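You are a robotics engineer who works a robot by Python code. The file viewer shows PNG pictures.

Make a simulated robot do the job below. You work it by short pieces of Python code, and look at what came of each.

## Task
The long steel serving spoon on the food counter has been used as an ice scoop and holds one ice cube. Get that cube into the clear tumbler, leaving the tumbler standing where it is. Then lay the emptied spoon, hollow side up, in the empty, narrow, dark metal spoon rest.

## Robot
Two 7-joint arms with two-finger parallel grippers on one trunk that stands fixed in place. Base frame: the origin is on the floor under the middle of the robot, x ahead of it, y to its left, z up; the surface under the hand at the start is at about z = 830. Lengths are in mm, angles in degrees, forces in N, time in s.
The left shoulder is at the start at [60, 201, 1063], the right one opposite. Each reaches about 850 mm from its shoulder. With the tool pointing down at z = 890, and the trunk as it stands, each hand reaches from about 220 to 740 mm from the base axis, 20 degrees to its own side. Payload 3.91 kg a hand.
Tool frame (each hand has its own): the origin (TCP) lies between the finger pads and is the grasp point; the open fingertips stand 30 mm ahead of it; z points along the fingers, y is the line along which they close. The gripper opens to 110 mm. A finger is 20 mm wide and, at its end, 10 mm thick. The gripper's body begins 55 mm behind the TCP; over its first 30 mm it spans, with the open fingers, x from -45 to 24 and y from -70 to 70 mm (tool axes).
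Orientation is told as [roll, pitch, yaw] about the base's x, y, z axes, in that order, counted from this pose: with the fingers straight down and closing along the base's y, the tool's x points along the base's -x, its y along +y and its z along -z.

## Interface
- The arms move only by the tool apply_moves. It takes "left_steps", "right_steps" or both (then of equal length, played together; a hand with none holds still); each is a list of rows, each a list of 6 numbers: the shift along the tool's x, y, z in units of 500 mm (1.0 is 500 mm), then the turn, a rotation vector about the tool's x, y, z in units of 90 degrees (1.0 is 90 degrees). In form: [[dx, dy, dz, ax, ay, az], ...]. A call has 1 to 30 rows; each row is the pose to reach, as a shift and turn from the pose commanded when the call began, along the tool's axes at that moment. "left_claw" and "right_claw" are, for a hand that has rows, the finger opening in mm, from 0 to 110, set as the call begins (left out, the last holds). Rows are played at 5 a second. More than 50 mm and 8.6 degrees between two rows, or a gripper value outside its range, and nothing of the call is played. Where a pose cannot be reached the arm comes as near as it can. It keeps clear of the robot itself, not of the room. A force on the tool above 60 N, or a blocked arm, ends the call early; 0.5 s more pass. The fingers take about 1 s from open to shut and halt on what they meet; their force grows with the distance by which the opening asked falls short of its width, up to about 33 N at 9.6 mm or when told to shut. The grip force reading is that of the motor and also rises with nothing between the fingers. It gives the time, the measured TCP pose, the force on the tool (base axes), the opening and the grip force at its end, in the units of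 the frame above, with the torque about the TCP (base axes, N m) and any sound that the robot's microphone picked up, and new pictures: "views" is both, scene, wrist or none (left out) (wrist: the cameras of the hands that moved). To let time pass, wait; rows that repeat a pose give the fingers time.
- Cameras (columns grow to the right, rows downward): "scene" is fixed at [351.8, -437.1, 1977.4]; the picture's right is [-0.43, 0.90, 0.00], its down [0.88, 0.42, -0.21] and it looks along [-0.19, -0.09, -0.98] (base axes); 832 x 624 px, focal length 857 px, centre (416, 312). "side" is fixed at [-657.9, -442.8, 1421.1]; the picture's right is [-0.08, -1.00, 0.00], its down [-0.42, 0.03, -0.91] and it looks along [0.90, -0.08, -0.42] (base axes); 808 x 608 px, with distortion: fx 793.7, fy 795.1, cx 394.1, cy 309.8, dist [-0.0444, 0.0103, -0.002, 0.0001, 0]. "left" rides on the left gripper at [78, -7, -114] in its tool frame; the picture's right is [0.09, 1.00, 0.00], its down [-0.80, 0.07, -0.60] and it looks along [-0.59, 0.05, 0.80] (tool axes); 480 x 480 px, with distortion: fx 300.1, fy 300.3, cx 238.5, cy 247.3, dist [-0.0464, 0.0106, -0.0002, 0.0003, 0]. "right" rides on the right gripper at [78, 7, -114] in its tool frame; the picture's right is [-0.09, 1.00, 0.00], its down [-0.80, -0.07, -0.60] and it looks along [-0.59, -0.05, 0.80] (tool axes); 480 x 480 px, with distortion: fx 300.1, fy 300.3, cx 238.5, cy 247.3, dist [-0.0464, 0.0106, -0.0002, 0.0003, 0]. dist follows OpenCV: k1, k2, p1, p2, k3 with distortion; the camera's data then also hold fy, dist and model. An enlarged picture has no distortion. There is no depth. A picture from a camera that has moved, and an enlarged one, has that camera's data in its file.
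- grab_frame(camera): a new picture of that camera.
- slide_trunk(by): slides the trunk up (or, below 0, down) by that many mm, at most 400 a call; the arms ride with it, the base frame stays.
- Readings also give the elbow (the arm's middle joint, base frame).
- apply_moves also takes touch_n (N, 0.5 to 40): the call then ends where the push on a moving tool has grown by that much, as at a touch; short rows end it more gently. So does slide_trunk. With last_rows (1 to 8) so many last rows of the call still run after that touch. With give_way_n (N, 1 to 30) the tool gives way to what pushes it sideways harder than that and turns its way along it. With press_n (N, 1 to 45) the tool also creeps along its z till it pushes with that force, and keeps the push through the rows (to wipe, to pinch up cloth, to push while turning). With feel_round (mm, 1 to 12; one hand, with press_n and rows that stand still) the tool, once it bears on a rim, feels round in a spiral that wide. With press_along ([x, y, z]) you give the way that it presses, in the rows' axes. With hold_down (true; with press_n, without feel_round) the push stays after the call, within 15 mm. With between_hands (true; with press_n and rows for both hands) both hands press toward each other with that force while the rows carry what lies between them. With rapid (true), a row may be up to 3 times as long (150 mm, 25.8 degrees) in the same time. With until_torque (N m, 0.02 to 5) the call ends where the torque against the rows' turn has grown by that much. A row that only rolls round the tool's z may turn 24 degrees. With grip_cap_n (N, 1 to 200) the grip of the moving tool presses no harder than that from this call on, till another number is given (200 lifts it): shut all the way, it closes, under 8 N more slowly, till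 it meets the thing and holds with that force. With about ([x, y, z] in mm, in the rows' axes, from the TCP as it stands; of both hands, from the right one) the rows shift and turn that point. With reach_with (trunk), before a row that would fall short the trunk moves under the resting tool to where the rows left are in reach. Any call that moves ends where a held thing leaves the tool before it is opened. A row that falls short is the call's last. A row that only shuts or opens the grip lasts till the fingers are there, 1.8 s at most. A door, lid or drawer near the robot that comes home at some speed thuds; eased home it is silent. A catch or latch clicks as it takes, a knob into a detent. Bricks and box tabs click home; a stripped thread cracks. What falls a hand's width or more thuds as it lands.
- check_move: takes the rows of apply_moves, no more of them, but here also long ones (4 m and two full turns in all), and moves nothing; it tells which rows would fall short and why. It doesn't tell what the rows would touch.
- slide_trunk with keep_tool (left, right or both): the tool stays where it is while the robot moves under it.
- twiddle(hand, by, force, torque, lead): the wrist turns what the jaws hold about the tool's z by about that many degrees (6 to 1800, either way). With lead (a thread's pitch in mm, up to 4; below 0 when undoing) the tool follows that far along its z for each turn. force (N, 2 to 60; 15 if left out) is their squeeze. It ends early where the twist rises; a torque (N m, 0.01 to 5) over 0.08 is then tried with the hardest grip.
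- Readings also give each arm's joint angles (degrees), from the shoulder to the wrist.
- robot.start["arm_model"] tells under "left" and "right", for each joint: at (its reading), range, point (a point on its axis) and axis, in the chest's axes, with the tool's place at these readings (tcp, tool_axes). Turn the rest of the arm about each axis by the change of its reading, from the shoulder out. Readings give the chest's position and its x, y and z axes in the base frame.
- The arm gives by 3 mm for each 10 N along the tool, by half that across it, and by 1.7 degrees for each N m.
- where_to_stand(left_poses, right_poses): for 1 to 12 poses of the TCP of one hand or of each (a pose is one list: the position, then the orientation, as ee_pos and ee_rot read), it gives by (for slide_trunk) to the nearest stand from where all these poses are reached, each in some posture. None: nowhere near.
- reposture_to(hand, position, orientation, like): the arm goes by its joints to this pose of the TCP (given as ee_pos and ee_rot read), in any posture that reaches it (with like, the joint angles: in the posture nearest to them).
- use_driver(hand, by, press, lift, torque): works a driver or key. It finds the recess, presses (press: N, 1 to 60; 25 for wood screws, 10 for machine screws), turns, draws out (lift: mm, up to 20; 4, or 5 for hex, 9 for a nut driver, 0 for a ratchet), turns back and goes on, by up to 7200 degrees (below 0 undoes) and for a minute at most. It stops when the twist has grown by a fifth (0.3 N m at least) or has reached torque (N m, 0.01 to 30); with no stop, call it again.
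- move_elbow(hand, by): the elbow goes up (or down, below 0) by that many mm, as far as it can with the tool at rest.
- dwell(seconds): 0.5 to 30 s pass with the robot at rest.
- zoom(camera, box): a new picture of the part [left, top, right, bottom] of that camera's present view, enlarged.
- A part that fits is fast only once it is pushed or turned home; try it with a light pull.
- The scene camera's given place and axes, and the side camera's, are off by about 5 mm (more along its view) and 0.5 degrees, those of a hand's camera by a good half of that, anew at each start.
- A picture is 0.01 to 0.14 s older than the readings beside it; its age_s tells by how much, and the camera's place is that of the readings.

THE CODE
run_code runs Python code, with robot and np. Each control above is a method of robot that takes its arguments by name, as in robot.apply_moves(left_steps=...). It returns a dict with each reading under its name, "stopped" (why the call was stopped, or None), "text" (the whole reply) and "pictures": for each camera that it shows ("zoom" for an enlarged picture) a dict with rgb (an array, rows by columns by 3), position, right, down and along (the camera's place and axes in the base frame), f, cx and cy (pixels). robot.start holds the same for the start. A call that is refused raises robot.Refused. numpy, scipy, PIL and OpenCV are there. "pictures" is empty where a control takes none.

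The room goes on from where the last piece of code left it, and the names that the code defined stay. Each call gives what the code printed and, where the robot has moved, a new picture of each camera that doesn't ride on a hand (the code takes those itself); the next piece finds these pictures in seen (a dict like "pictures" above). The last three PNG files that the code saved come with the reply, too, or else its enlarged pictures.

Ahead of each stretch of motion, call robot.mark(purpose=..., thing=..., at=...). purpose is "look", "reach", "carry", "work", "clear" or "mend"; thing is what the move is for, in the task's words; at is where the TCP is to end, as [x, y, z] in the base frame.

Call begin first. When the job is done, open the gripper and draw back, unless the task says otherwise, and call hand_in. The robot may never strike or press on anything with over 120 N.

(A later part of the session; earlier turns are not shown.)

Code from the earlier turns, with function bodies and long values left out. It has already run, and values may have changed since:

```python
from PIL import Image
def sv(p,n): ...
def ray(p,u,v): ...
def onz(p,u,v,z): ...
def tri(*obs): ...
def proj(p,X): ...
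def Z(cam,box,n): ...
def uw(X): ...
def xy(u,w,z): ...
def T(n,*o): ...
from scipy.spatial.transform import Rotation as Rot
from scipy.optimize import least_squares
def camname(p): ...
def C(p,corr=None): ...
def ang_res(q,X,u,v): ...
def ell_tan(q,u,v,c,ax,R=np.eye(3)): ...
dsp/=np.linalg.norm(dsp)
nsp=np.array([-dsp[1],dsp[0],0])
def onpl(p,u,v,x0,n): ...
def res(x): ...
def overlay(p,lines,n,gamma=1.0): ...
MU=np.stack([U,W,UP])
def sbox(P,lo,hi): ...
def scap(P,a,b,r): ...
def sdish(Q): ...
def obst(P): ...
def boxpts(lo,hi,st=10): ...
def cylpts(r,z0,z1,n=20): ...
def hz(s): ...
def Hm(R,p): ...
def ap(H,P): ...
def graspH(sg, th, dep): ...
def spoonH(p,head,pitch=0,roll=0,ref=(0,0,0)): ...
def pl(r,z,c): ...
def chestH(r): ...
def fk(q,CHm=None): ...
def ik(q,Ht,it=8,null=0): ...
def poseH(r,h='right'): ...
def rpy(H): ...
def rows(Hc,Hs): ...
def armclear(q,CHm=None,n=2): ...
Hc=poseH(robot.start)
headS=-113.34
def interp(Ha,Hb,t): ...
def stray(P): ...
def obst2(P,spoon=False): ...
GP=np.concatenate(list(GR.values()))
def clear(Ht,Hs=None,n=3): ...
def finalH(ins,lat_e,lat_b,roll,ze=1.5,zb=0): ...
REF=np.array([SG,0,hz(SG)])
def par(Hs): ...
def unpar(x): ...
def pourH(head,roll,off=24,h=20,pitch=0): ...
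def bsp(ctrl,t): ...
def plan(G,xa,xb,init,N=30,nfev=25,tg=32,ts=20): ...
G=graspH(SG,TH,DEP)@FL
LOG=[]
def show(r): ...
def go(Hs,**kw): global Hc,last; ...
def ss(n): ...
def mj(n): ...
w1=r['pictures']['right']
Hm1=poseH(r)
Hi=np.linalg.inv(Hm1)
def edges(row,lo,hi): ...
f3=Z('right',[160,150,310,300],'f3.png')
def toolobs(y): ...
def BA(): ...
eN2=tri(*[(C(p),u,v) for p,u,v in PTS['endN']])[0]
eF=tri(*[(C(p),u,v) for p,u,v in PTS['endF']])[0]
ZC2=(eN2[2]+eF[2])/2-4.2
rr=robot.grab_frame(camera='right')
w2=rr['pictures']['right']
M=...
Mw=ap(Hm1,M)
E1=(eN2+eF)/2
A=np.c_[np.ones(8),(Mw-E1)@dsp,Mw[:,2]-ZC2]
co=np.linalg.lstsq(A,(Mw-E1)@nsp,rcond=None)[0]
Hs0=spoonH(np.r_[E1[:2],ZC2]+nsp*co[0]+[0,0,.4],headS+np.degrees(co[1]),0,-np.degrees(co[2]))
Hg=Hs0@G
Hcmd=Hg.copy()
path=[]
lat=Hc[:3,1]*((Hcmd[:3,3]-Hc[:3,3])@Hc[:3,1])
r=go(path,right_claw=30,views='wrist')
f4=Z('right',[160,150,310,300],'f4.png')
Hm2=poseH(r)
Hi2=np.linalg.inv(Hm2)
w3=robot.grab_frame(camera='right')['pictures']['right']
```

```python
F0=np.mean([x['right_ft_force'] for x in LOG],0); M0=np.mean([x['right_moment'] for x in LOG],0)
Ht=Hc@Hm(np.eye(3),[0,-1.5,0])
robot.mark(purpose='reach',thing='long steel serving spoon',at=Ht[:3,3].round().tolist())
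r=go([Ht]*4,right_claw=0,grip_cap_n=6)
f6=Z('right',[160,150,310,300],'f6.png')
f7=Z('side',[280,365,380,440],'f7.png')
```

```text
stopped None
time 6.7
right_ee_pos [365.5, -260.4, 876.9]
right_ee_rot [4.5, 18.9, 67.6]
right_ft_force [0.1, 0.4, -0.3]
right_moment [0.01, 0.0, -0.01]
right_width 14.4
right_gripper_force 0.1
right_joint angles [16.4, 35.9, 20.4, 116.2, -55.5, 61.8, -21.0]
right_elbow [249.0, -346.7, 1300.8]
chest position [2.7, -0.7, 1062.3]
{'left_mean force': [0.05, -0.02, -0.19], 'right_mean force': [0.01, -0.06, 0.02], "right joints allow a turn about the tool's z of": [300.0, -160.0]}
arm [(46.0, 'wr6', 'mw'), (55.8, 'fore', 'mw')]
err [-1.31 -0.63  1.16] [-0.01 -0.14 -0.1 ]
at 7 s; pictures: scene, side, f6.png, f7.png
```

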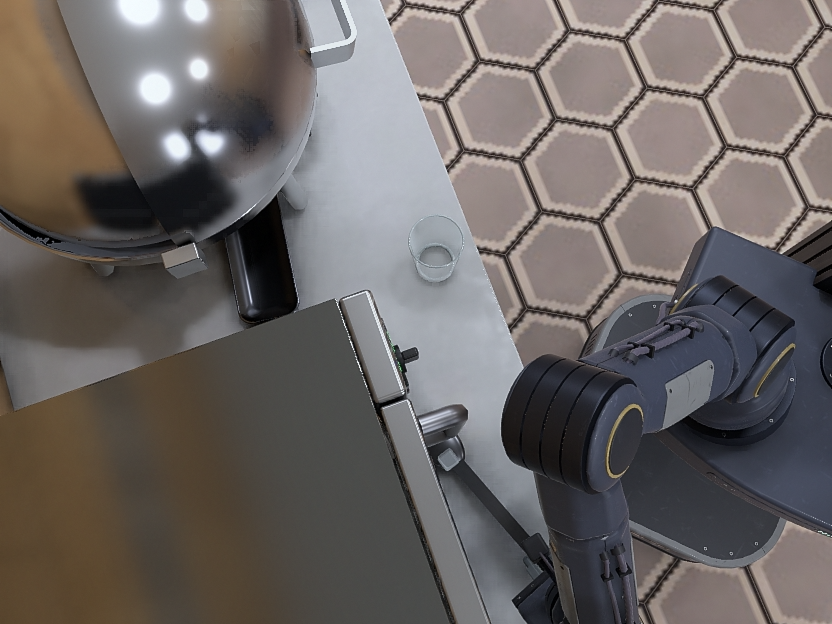

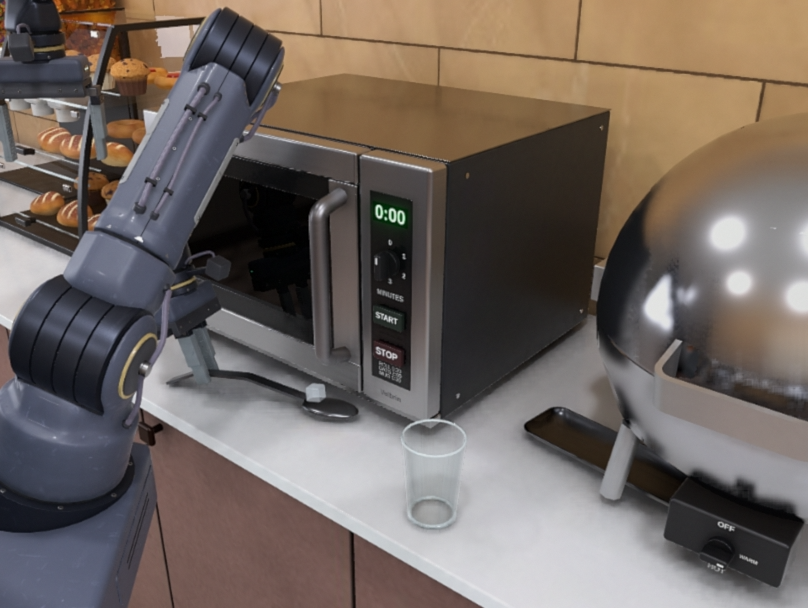

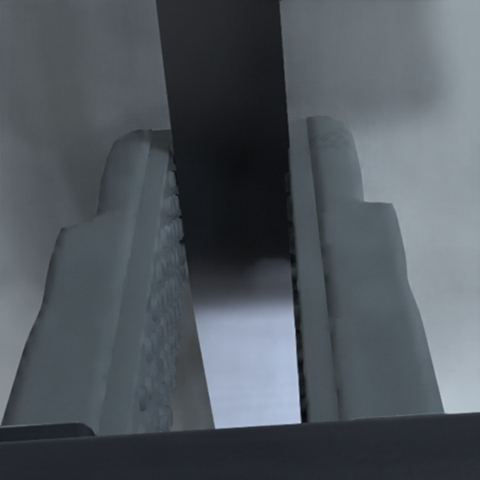

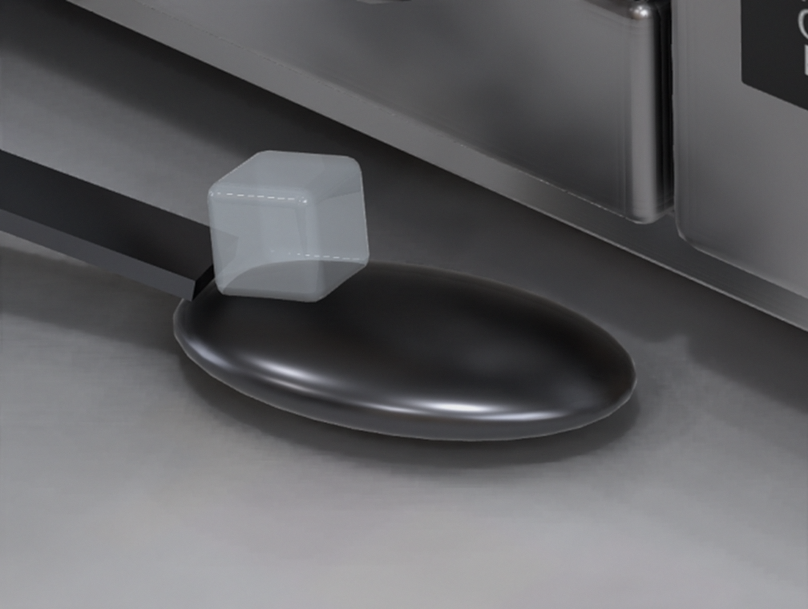

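```python
r=go([Hc],right_claw=0,grip_cap_n=7)
f6=Z('right',[160,150,310,300],'f6.png')
f7=Z('side',[280,365,380,440],'f7.png')
```

```text
stopped None
time 7.4
right_ee_pos [365.5, -260.8, 877.1]
right_ee_rot [4.7, 18.9, 67.4]
right_ft_force [-0.4, 0.4, 0.4]
right_moment [0.02, 0.04, 0.04]
right_width 7.8
right_gripper_force 5.2
right_joint angles [16.5, 35.9, 20.5, 116.1, -55.4, 61.8, -21.2]
right_elbow [249.0, -346.7, 1300.8]
chest position [2.6, -0.7, 1062.3]
{'left_mean force': [-0.12, -0.02, 0.11], 'right_mean force': [0.24, -0.16, 0.43], "right joints allow a turn about the tool's z of": [300.0, -160.0]}
arm [(45.5, 'wr6', 'mw'), (55.5, 'fore', 'mw')]
err [-1.31 -1.03  1.36] [ 0.06  0.03 -0.36]
at 7 s; pictures: scene, side, f6.png, f7.png
```

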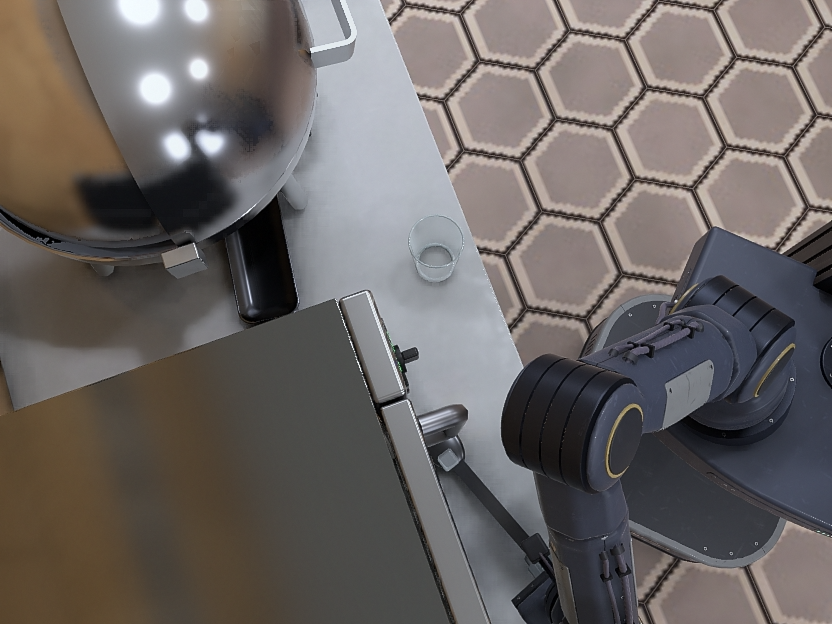

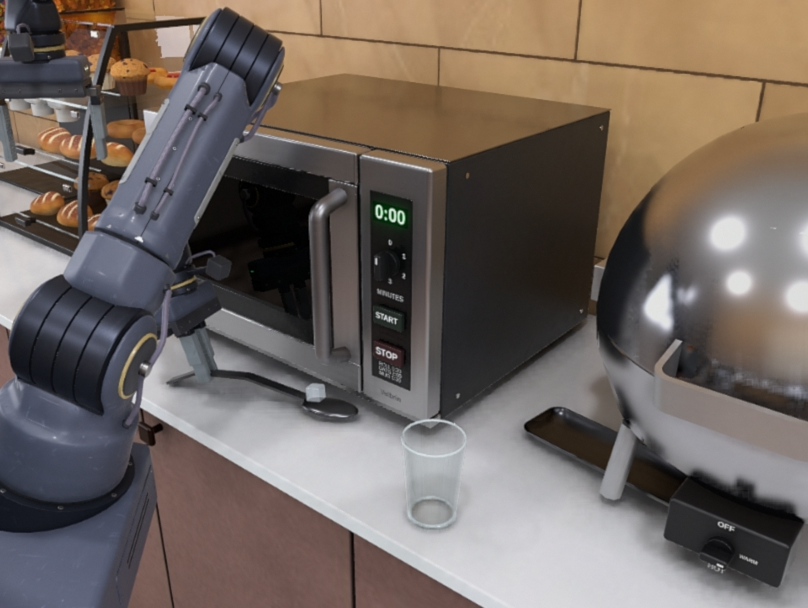

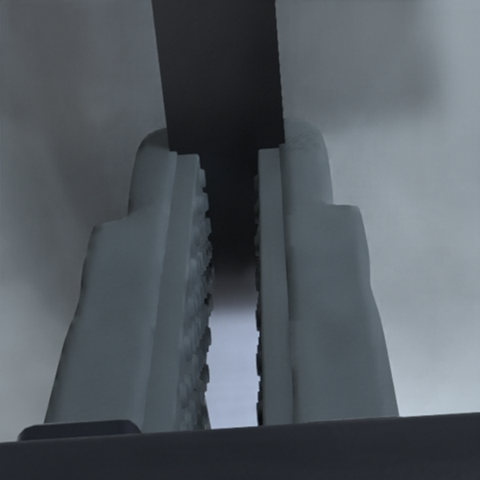

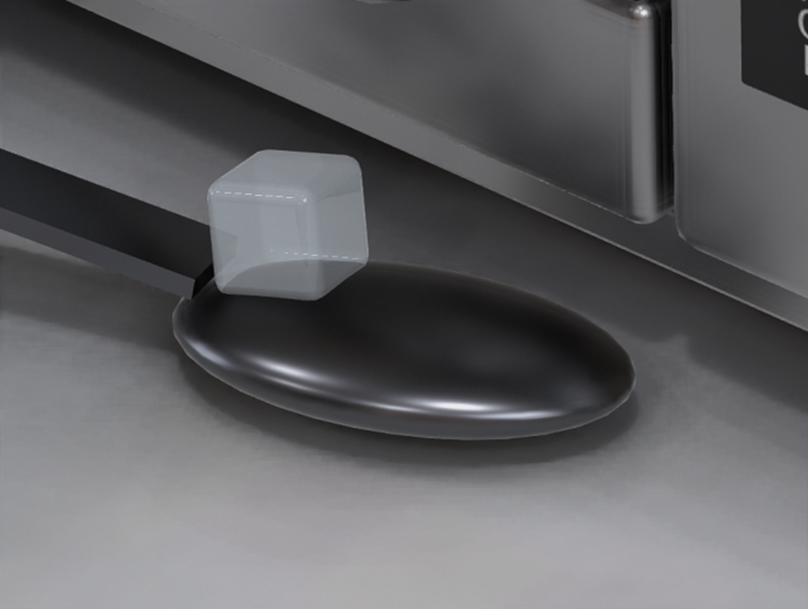

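```python
Hm3=poseH(r); OFF=np.array([1.1,0.8,-1.2])   # commanded minus measured
Gc=np.linalg.inv(Hs0)@Hc; print(Gc[:3,3],G[:3,3])
def par(Hs): return np.r_[MU@ap(Hs,REF),Rot.from_matrix(Hs[:3,:3]).as_euler('ZYX',degrees=True)]
x0=par(Hs0); print(x0)
x1=np.array([45,405,x0[2]+28,-127,-0.5,2.5])
ctrl=[x0,x0+[0,0,16,0,-.5,2],[58,428,x0[2]+20,-119,-.5,2.5],x1]
path=[Hc,Hc]+[unpar(x)@Gc for x in bsp(ctrl,mj(17))]
cu=np.array([ap(H@np.linalg.inv(Gc),[230,6,22]) for H in path]); print('acc',np.linalg.norm(np.diff(cu,2,axis=0),axis=1).max()/.04); print([clear(H,H@np.linalg.inv(Gc),1)[0] for H in path[::3]])
robot.mark(purpose='carry',thing='spoon with the ice cube',at=path[-1][:3,3].round().tolist())
r=go(path,right_claw=0,grip_cap_n=200,views='wrist')
sv(r['pictures']['right'],'w4.png'); w4=r['pictures']['right']
s4=Z('side',[130,290,390,470],'s4.png')
c4=Z('scene',[410,360,610,600],'c4.png')
```

```text
[56.6   1.08 43.8 ] [57.47  0.   44.41]
[  68.91  443.26  860.4  -113.77    0.     -4.39]
acc 66.2183385482935
[(-6.7, 'spoon', 'mw'), (-6.7, 'spoon', 'mw'), (-4.8, 'spoon', 'mw'), (10.2, 'spoon', 'mw'), (38.1, 'spoon', 'mwh'), (41.9, 'spoon', 'mwh'), (44.6, 'spoon', 'mwh')]
stopped None
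time 11.3
right_ee_pos [320.0, -249.4, 903.5]
right_ee_rot [-2.5, 19.5, 52.4]
right_ft_force [-0.1, 0.1, -0.6]
right_moment [0.02, -0.05, 0.04]
right_width 7.8
right_gripper_force 5.6
right_joint angles [12.3, 27.2, 20.0, 126.0, -53.1, 60.2, -3.4]
right_elbow [211.0, -333.0, 1331.4]
chest position [2.6, -0.7, 1062.3]
{"right joints allow a turn about the tool's z of": [290.0, -180.0]}
arm [(92.4, 'wr6', 'mw'), (98.9, 'fore', 'mw')]
err [-2.45  0.19 -0.34] [0.07 0.12 0.21]
at 11 s; pictures: scene, side, w4.png, s4.png, c4.png
```

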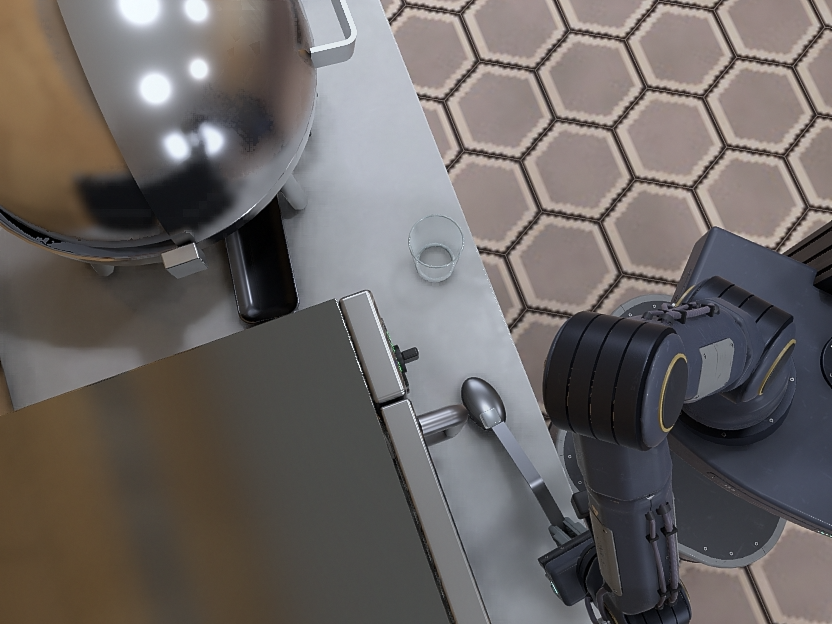

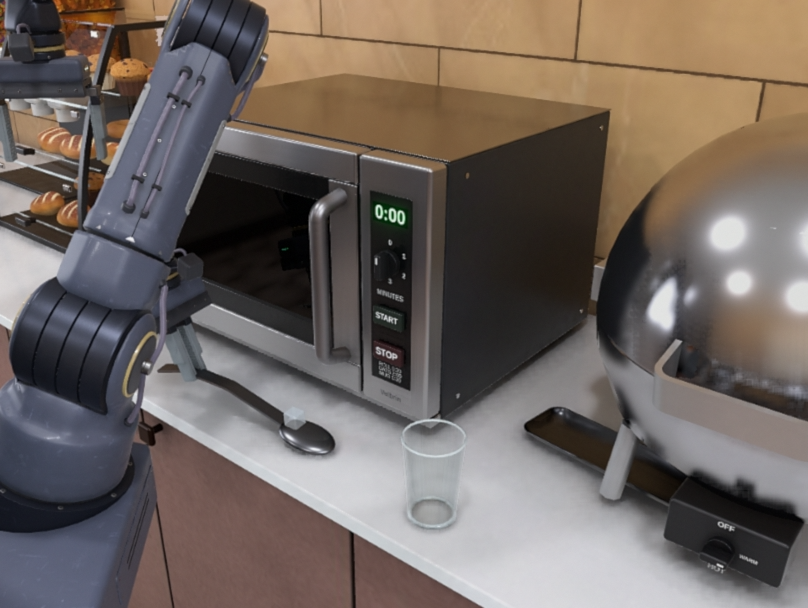

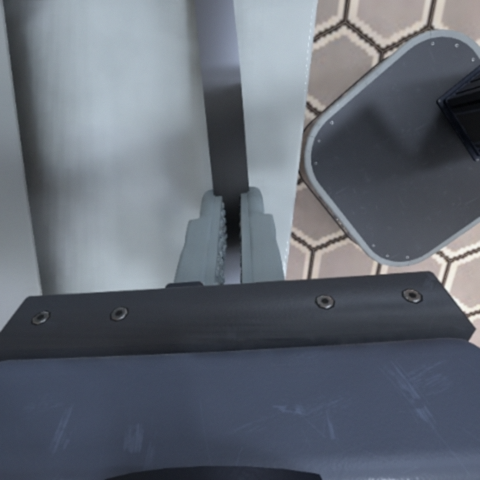

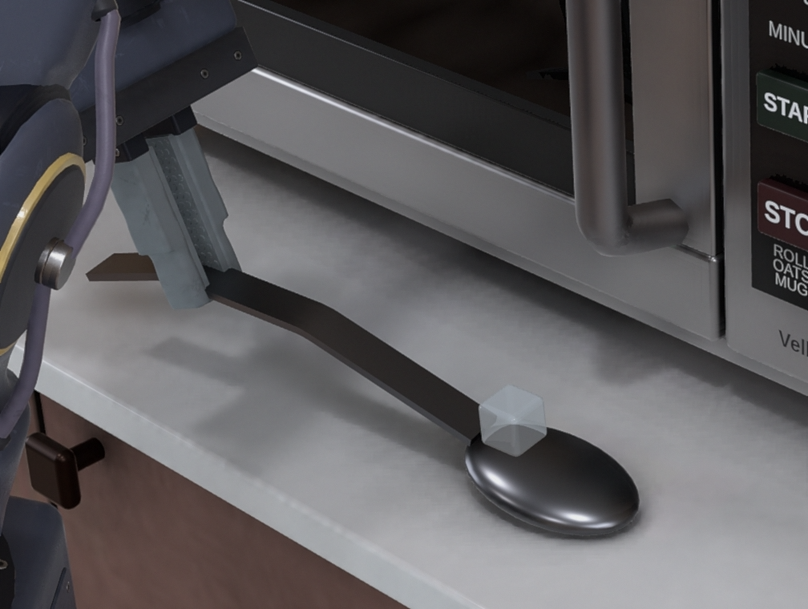

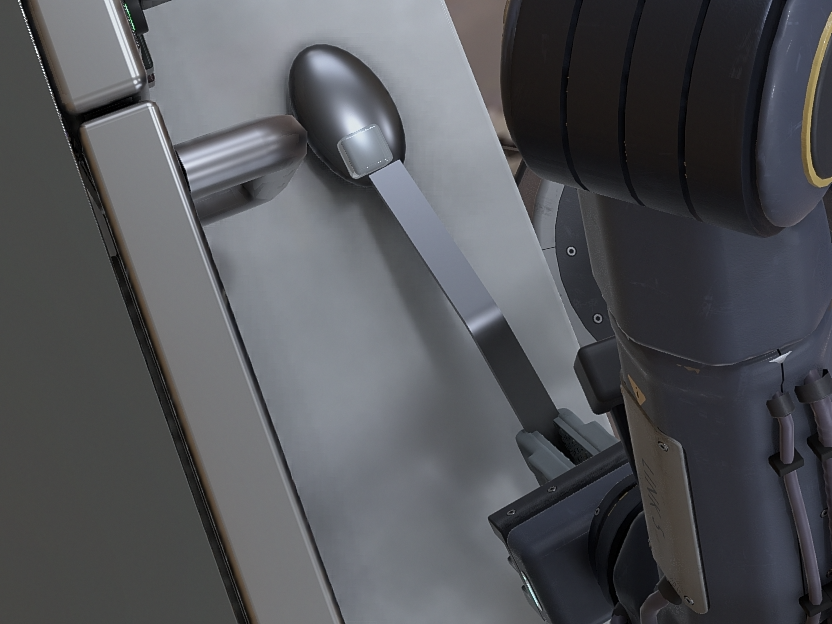

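```python
print(r['text']); print(LOG[-2]['text'])
import inspect
print([a for a in dir(robot) if not a.startswith('_')])
```

```text
time: 11.3
left_ee_pos: [439.0, -84.1, 1183.3]
left_ee_rot: [0.1, 0.1, 0.0]
left_ft_force: [0.2, 0.2, -0.6]
left_moment: [-0.03, 0.02, 0.01]
left_width: 109.8
left_gripper_force: 0.0
left_joint angles: [-50.2, 42.0, -10.2, 56.3, -8.1, 95.8, 42.0]
left_elbow: [206.7, 123.8, 1361.3]
right_ee_pos: [320.0, -249.4, 903.5]
right_ee_rot: [-2.5, 19.5, 52.4]
right_ft_force: [-0.1, 0.1, -0.6]
right_moment: [0.02, -0.05, 0.04]
right_width: 7.8
right_gripper_force: 5.6
right_joint angles: [12.3, 27.2, 20.0, 126.0, -53.1, 60.2, -3.4]
right_elbow: [211.0, -333.0, 1331.4]
right joints allow a turn about the tool's z of: [290.0, -180.0]
trunk travel left (down, up): [-507.0, 83.0]
chest position: [2.6, -0.7, 1062.3]
chest axes: [[1.0, 0.0, -0.0017], [0.0, 1.0, 0.0009], [0.0017, -0.0009, 1.0]]
time: 7.4
left_ee_pos: [439.0, -84.2, 1183.3]
left_ee_rot: [0.1, 0.1, 0.0]
left_ft_force: [0.3, 0.3, 0.4]
left_mean force: [-0.12, -0.02, 0.11]
left_moment: [-0.01, 0.03, -0.01]
left_width: 109.8
left_gripper_force: 0.0
left_joint angles: [-50.2, 41.9, -10.2, 56.3, -8.1, 95.8, 42.0]
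left_elbow: [206.7, 123.8, 1361.3]
right_ee_pos: [365.5, -260.8, 877.1]
right_ee_rot: [4.7, 18.9, 67.4]
right_ft_force: [-0.4, 0.4, 0.4]
right_mean force: [0.24, -0.16, 0.43]
right_moment: [0.02, 0.04, 0.04]
right_width: 7.8
right_gripper_force: 5.2
right_joint angles: [16.5, 35.9, 20.5, 116.1, -55.4, 61.8, -21.2]
right_elbow: [249.0, -346.7, 1300.8]
right joints allow a turn about the tool's z of: [300.0, -160.0]
trunk travel left (down, up): [-507.0, 83.0]
chest position: [2.6, -0.7, 1062.3]
chest axes: [[1.0, 0.0, -0.0018], [0.0, 1.0, 0.001], [0.0018, -0.001, 1.0]]
['Refused', 'start']
at 11 s; pictures: none, as the robot has not moved
```

```python
x2=x1.copy(); x2[2]=x0[2]+1.5; x2[4]=0
path=[unpar(x1+(x2-x1)*t)@Gc for t in mj(7)]
robot.mark(purpose='mend',thing='spoon with the ice cube',at=path[-1][:3,3].round().tolist())
r=go(path)
r=go([Hc],right_claw=0,grip_cap_n=40)
s5=Z('side',[130,290,390,470],'s5.png')
f8=Z('right',[160,150,310,300],'f8.png')
```

```text
stopped None
time 12.9
right_ee_pos [321.3, -249.5, 878.9]
right_ee_rot [-2.7, 19.2, 52.1]
right_ft_force [-0.2, -0.5, -0.3]
right_moment [0.0, 0.03, -0.04]
right_width 7.8
right_gripper_force 5.6
right_joint angles [12.2, 31.5, 17.6, 126.5, -57.5, 56.4, 0.7]
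right_elbow [233.2, -335.9, 1322.5]
chest position [2.6, -0.6, 1062.3]
{"right joints allow a turn about the tool's z of": [290.0, -180.0]}
arm [(89.1, 'fore', 'mw'), (91.9, 'wr6', 'mw')]
err [-1.07  0.19  1.5 ] [-0.21  0.09 -0.02]
stopped None
time 13.2
right_ee_pos [321.2, -249.5, 878.9]
right_ee_rot [-2.7, 19.2, 52.1]
right_ft_force [0.5, 0.3, -0.7]
right_moment [-0.02, -0.02, -0.01]
right_width 7.8
right_gripper_force 5.0
right_joint angles [12.2, 31.5, 17.6, 126.5, -57.5, 56.4, 0.7]
right_elbow [233.1, -335.5, 1320.0]
chest position [2.6, -0.6, 1062.3]
{'left_mean force': [0.53, -0.89, 0.11], 'right_mean force': [0.31, 0.34, -0.08], "right joints allow a turn about the tool's z of": [290.0, -180.0]}
arm [(89.1, 'fore', 'mw'), (91.9, 'wr6', 'mw')]
err [-1.17  0.19  1.5 ] [-0.21  0.09 -0.02]
at 13 s; pictures: scene, side, s5.png, f8.png
```

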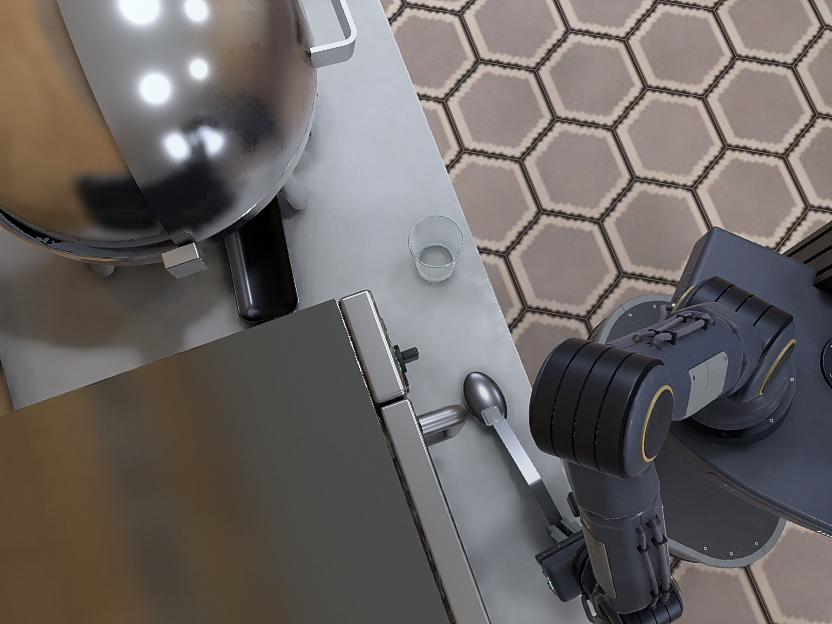

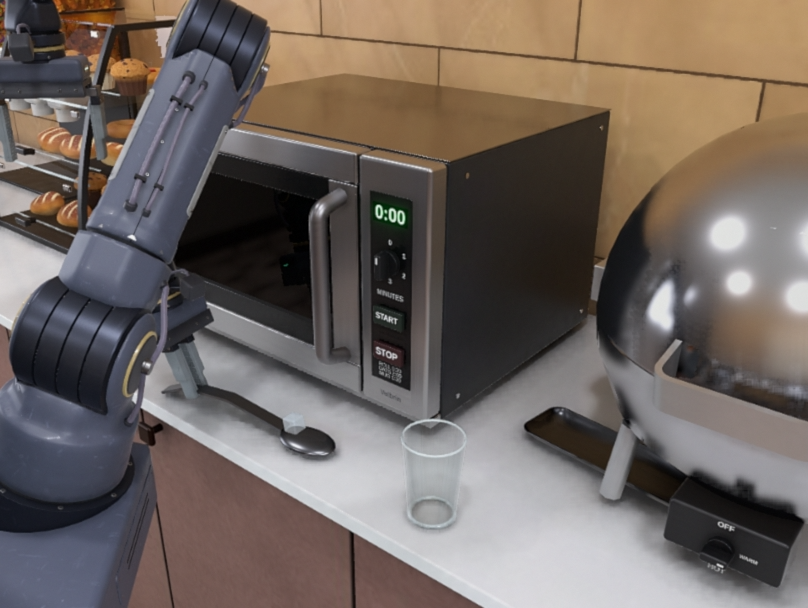

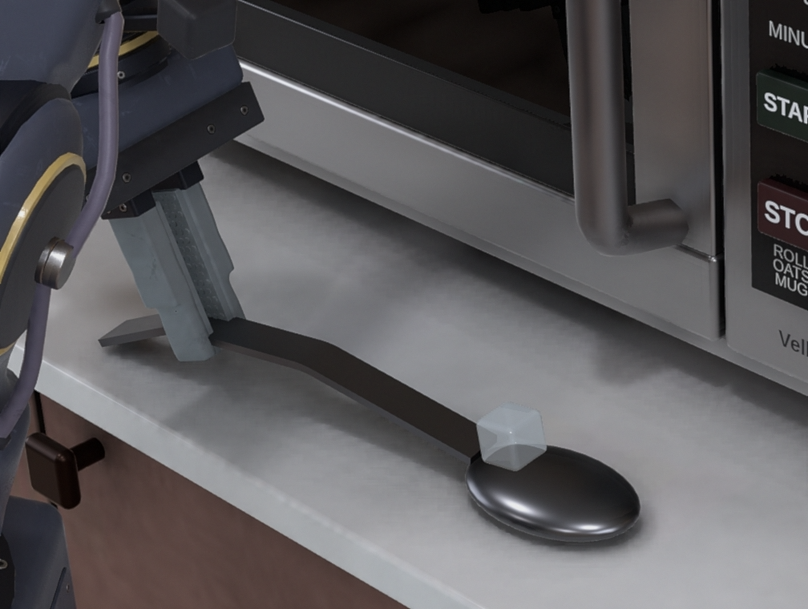

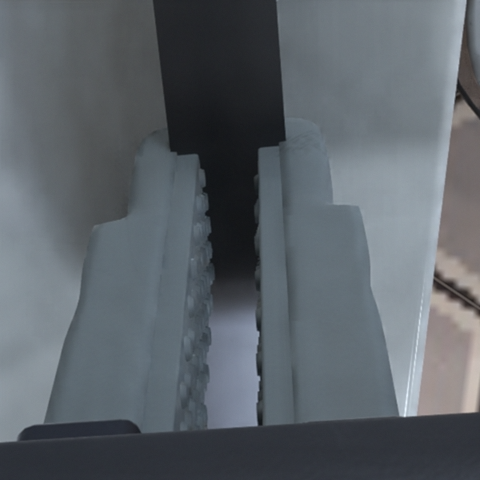

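```python
r=go([Hc]*3,right_claw=4,grip_cap_n=200)
```

```text
stopped None
time 14.5
right_ee_pos [321.5, -249.7, 878.6]
right_ee_rot [-2.7, 19.3, 52.0]
right_ft_force [0.1, -0.7, 0.3]
right_moment [-0.06, 0.03, -0.04]
right_width 7.8
right_gripper_force 13.4
right_joint angles [12.3, 31.6, 17.6, 126.3, -57.4, 56.6, 0.5]
right_elbow [232.5, -337.6, 1320.7]
chest position [2.6, -0.6, 1062.3]
{'left_mean force': [-0.13, 0.03, 0.24], 'right_mean force': [-0.08, 0.09, -0.05], "right joints allow a turn about the tool's z of": [290.0, -180.0]}
arm [(88.4, 'fore', 'mw'), (90.8, 'wr6', 'mw')]
err [-0.87 -0.01  1.2 ] [-0.28  0.15 -0.12]
at 15 s; pictures: scene, side
```

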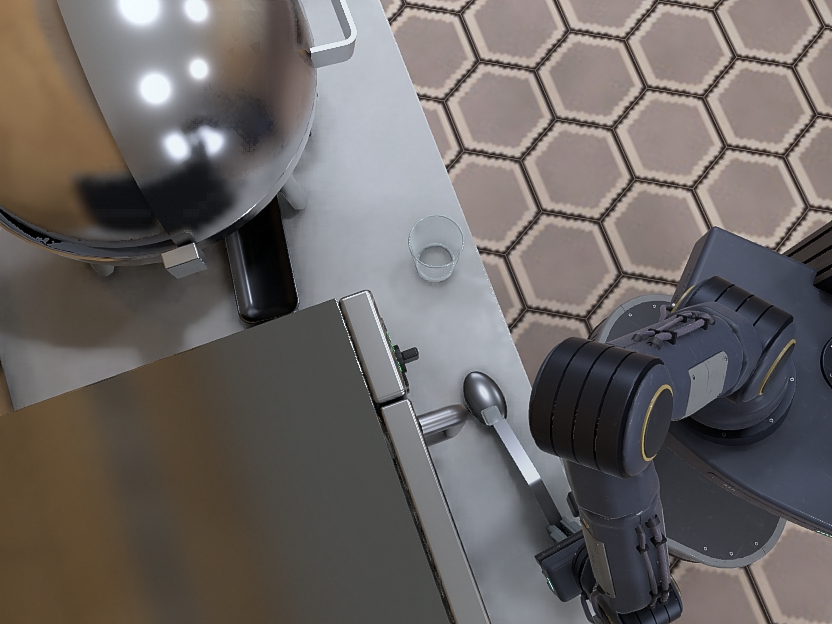

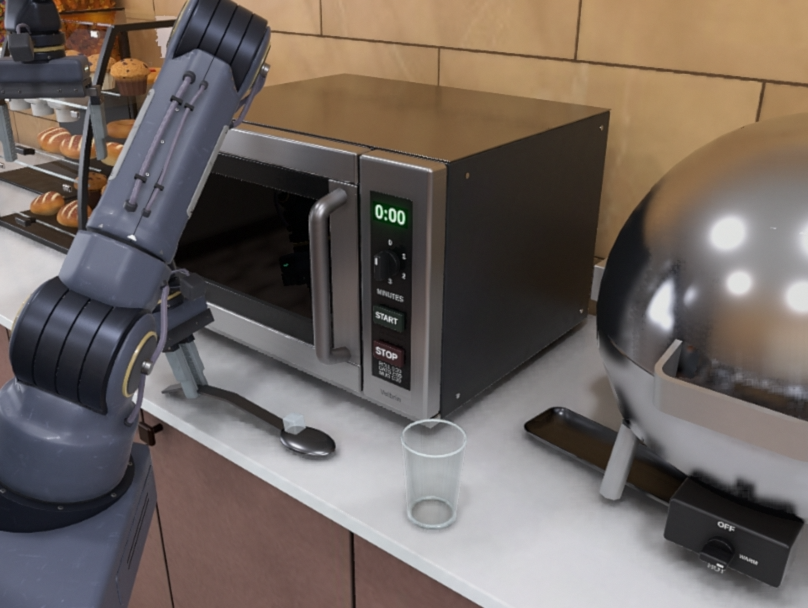

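```python
r=go([Hc]*2,right_claw=0)
if r['right_gripper_force']>24:
    x3=x2+[-2,-2,25,-0.5,0,0]
    path=[unpar(x2+(x3-x2)*t)@Gc for t in mj(7)]
    robot.mark(purpose='carry',thing='spoon with the ice cube',at=path[-1][:3,3].round().tolist())
    r=go(path)
s6=Z('side',[130,290,390,470],'s6.png')
c6=Z('scene',[410,360,610,600],'c6.png')
```

```text
stopped None
time 15.5
right_ee_pos [320.5, -248.8, 878.0]
right_ee_rot [-2.6, 18.9, 52.0]
right_ft_force [-0.6, 0.1, -0.1]
right_moment [-0.06, 0.02, 0.02]
right_width 7.0
right_gripper_force 32.9
right_joint angles [12.2, 31.5, 17.6, 126.5, -57.5, 56.3, 0.8]
right_elbow [232.1, -333.8, 1322.5]
chest position [2.6, -0.7, 1062.3]
{'left_mean force': [-0.17, 0.08, 0.0], 'right_mean force': [-0.24, -0.51, 0.18], "right joints allow a turn about the tool's z of": [290.0, -180.0]}
arm [(89.1, 'fore', 'mw'), (91.8, 'wr6', 'mw')]
err [-1.87  0.89  0.6 ] [ 0.09 -0.02 -0.15]
stopped None
time 17.4
right_ee_pos [319.1, -250.1, 903.9]
right_ee_rot [-2.6, 19.0, 51.9]
right_ft_force [-0.3, -0.6, -1.3]
right_moment [0.1, -0.09, 0.01]
right_width 7.0
right_gripper_force 33.1
right_joint angles [12.1, 26.8, 19.4, 126.7, -53.2, 59.2, -2.8]
right_elbow [208.2, -337.4, 1332.6]
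chest position [2.5, -0.7, 1062.3]
{"right joints allow a turn about the tool's z of": [290.0, -180.0]}
arm [(93.9, 'wr6', 'mw'), (100.5, 'fore', 'mw')]
err [-0.49 -0.37  1.5 ] [0.01 0.04 0.25]
at 17 s; pictures: scene, side, s6.png, c6.png
```

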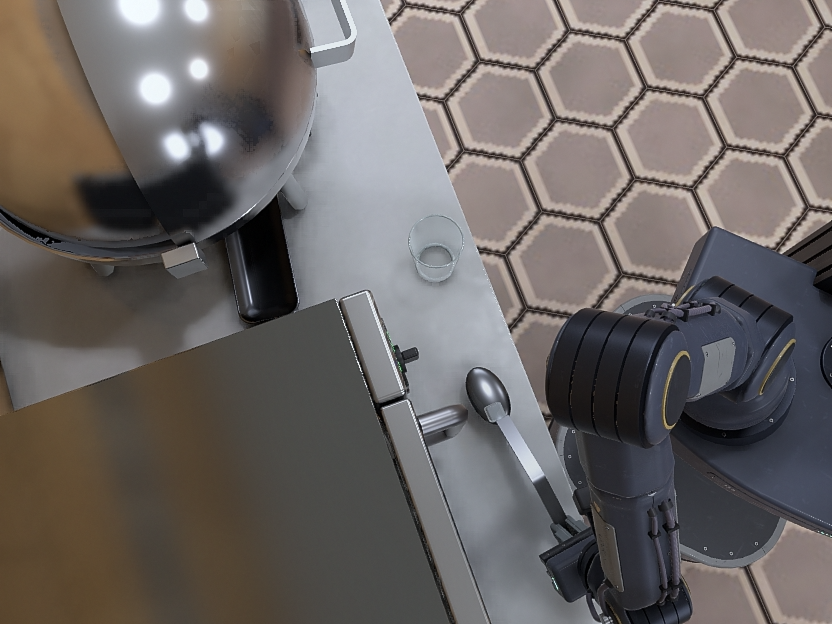

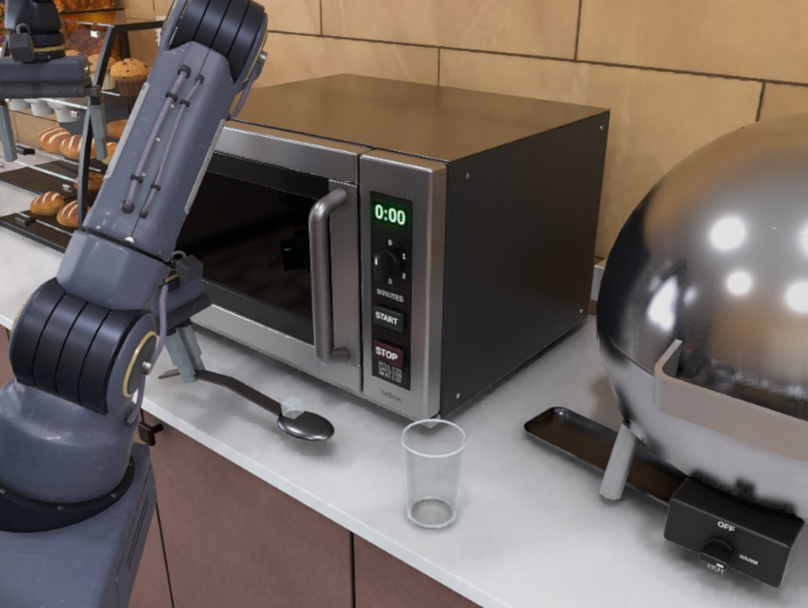

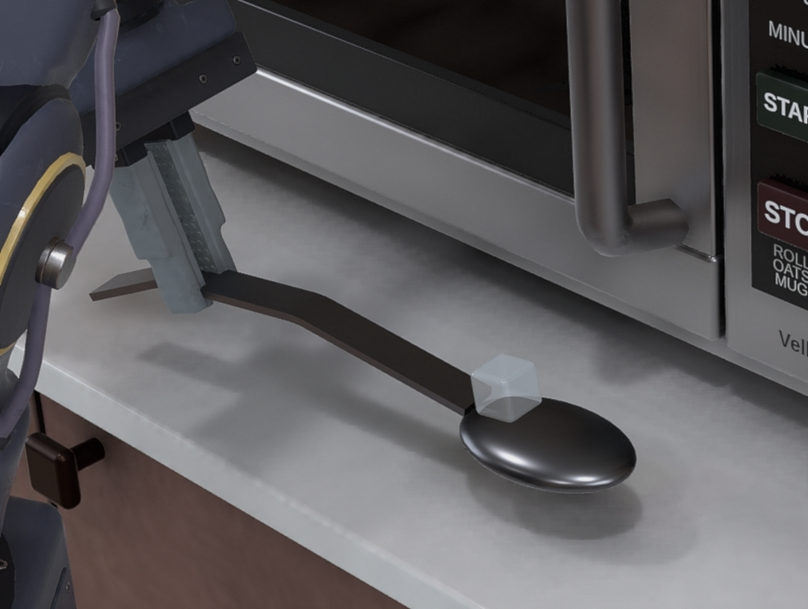

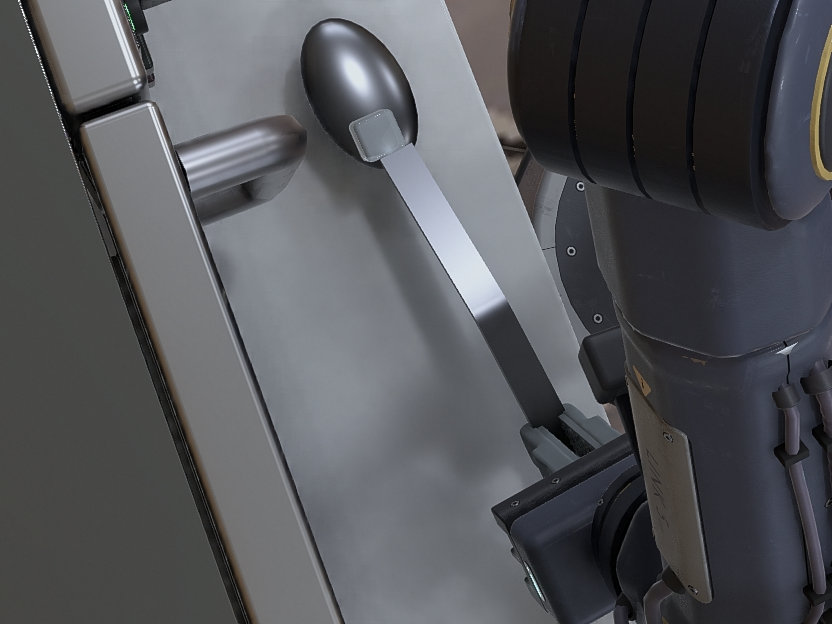

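```python
def fitspoon(Hguess,sil,pts):
    def HH(x): return Hguess@Hm(np.eye(3),REF)@Hm(Rot.from_rotvec(np.radians(x[3:])).as_matrix(),x[:3])@Hm(np.eye(3),-REF)
    def res(x):
        H=HH(x); r=[ell_tan(C(p),u,v,ap(H,[254,0,6.3]),np.array([41,25,6.1]),H[:3,:3])*25 for p,u,v in sil]
        for X,p,u,v in pts: r+=list(ang_res(C(p),ap(H,X),u,v))
        return np.r_[r,x/[4,2,3,5,5,5]]
    s=least_squares(res,np.zeros(6)); print('delta',s.x,'res',np.abs(s.fun).max()); return HH(s.x)
Hs_cmd=Hc@np.linalg.inv(Gc)
NK=[219.5,-8.8,18.3]; EN=[-1,-8.8,4.1]
Hs_m=fitspoon(Hs_cmd,[(s6,460,432),(s6,480,464),(s6,530,487),(s6,580,493),(s6,620,483),(s6,636,458),(s6,615,426),(s6,570,403),(c6,333,18),(c6,308,35),(c6,301,70),(c6,318,120),(c6,375,35),(c6,405,77),(c6,417,120)],[(NK,s6,465,406),(NK,c6,412,143),([219.5,8.8,18.3],c6,381,160),(EN,s6,89,294)])
cb=tri((C(s6),506,388),(C(c6),377,135)); print(par(Hs_m),par(Hs_cmd),cb,ap(np.linalg.inv(Hs_m),cb[0]),ap(np.linalg.inv(Hs_cmd),cb[0]))
TUM=np.array([61.5,-550.2,933.5])
xp=par(pourH(-130,2.5,off=17,h=22,pitch=-0.5)); print(xp)
x3=par(Hs_cmd)
ctrl=[x3,x3+[-10,-10,60,-2,-.5,0],[-30,385,990,-131,-.5,2.5],[-110,386,985,-131,-.5,2.5],xp]
path=[unpar(x)@Gc for x in bsp(ctrl,mj(26))]
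cu=np.array([ap(H@np.linalg.inv(Gc),[230,6,22]) for H in path]); print('acc',np.linalg.norm(np.diff(cu,2,axis=0)[:,:2],axis=1).max()/.04,'v',np.linalg.norm(np.diff(cu,axis=0),axis=1).max()/.2)
q=np.array(r['right_joint angles'])
for H in path[1::2]:
    q=ik(q,H); print(q.round(),clear(H,H@np.linalg.inv(Gc),2),armclear(q,n=1))
pour=[pourH(-130+30*t,2.5-45*t,off=17+7*t,h=22)@Gc for t in (.25,.5,.75,1)]
print(robot.check_move(right_steps=rows(Hc,path+pour))['text'])
```

```text
delta [-0.78  0.39  0.1   4.08  0.4   0.61] res 0.8151533713453201
[  43.83  403.28  887.01 -126.86    0.35    6.58] [  43.   403.   886.9 -127.5    0.     2.5] (array([ 220.9, -392.2,  880.9]), [0.2, 0.2]) [230.61   5.95  22.53] [229.71   8.57  21.95]
[-182.57  400.25  976.07 -130.     -0.5     2.5 ]
acc 75.92636594723155 v 86.4071890422503
[ 12.  27.  19. 126. -53.  59.  -3.] [(48.6, 'spoon', 'mwh'), (71.2, 'body', 'mw')] [(91.1, 'wr6', 'mw')]
[ 12.  25.  20. 126. -51.  60.  -4.] [(43.5, 'spoon', 'mwh'), (72.6, 'body', 'mw')] [(92.2, 'wr6', 'mw')]
[ 12.  22.  21. 127. -48.  63.  -6.] [(38.0, 'spoon', 'mwh'), (71.1, 'spoon', 'knob')] [(94.5, 'wr6', 'mw')]
[ 13.  17.  22. 127. -45.  65.  -9.] [(43.7, 'spoon', 'mwh'), (68.9, 'spoon', 'knob')] [(97.4, 'wr6', 'mw')]
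[ 15.  10.  23. 129. -41.  67. -14.] [(56.3, 'spoon', 'mwh'), (73.9, 'spoon', 'knob')] [(100.2, 'wr6', 'mw')]
[ 17.   4.  22. 131. -39.  68. -19.] [(66.7, 'spoon', 'tumbler'), (71.2, 'spoon', 'mwh')] [(102.7, 'wr6', 'mw')]
[ 20.  -3.  20. 133. -38.  68. -26.] [(43.7, 'spoon', 'tumbler'), (71.2, 'body', 'mwh')] [(105.2, 'wr6', 'mw')]
[ 23.  -9.  16. 136. -39.  66. -34.] [(27.3, 'spoon', 'tumbler'), (44.4, 'body', 'mwh')] [(99.7, 'wr6', 'mwh')]
[ 27. -14.  11. 138. -40.  63. -42.] [(20.8, 'spoon', 'tumbler'), (30.7, 'body', 'mwh')] [(77.5, 'wr6', 'mwh')]
[ 30. -16.   5. 138. -43.  60. -50.] [(17.5, 'spoon', 'tumbler'), (27.1, 'body', 'mwh')] [(62.7, 'wr6', 'mwh')]
[ 32. -18.   0. 138. -45.  58. -55.] [(15.0, 'spoon', 'tumbler'), (24.7, 'body', 'mwh')] [(56.5, 'wr6', 'mwh')]
[ 33. -18.  -2. 138. -46.  57. -57.] [(13.7, 'spoon', 'tumbler'), (23.6, 'body', 'mwh')] [(54.9, 'wr6', 'mwh')]
[ 33. -18.  -2. 138. -46.  56. -58.] [(13.5, 'spoon', 'tumbler'), (23.6, 'body', 'mwh')] [(54.6, 'wr6', 'mwh')]
every row is in reach
at 17 s; pictures: scene, side
```

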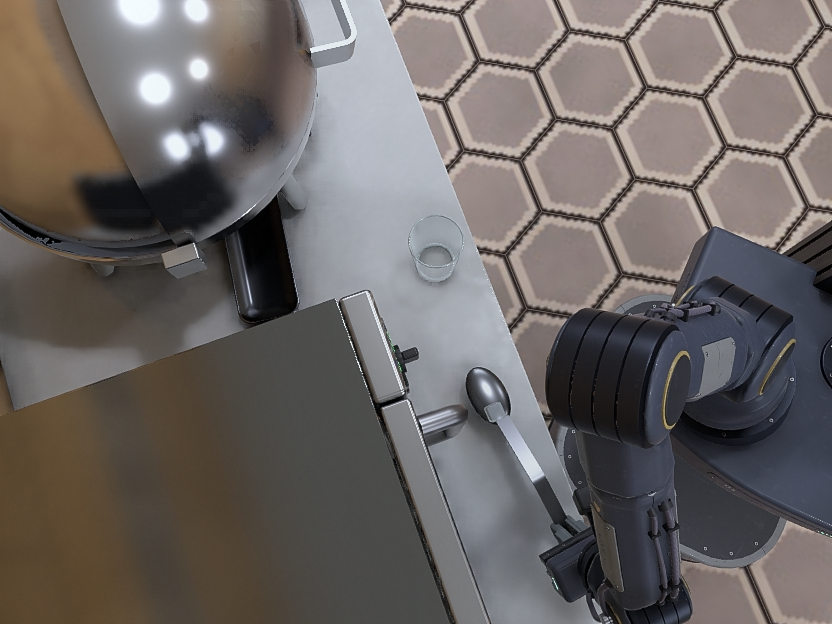

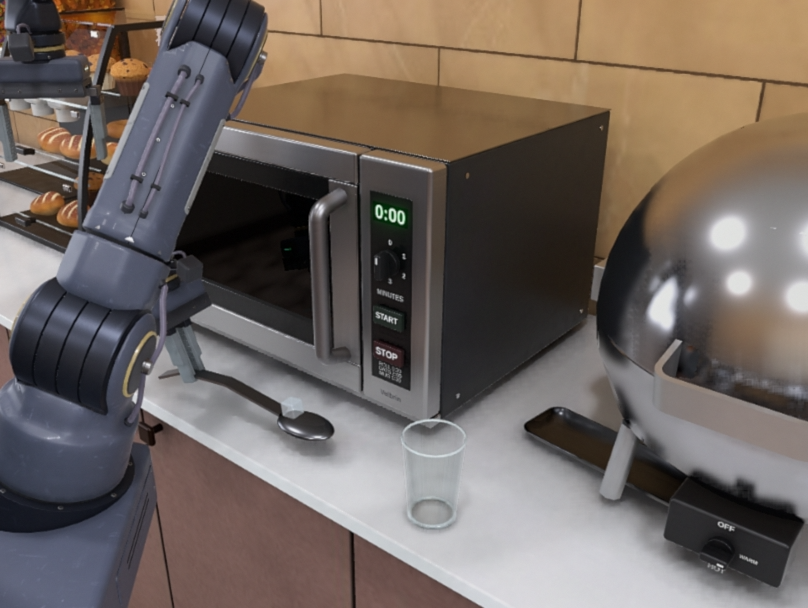

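```python
path=[unpar(x)@Gc for x in bsp(ctrl,mj(22))]
robot.mark(purpose='carry',thing='spoon with the ice cube, to the clear tumbler',at=path[-1][:3,3].round().tolist())
r=go(path,views='wrist'); w7=r['pictures']['right']; sv(w7,'w7.png')
s7=Z('side',[330,340,530,490],'s7.png')
c7=Z('scene',[380,180,540,300],'c7.png')
```

```text
stopped None
time 21.8
right_ee_pos [156.9, -406.8, 992.7]
right_ee_rot [-2.9, 19.7, 48.9]
right_ft_force [-0.3, -0.1, -2.0]
right_moment [0.1, -0.14, 0.0]
right_width 7.0
right_gripper_force 32.9
right_joint angles [32.8, -18.6, -1.9, 138.3, -45.9, 56.8, -57.2]
right_elbow [-29.3, -255.7, 1386.1]
chest position [1.2, -1.3, 1061.6]
{"right joints allow a turn about the tool's z of": [310.0, -120.0]}
arm [(58.1, 'wr6', 'mwh'), (84.8, 'fore', 'mwh')]
err [-1.53  0.57  1.18] [-0.32 -0.03 -0.15]
at 22 s; pictures: scene, side, w7.png, s7.png, c7.png
```

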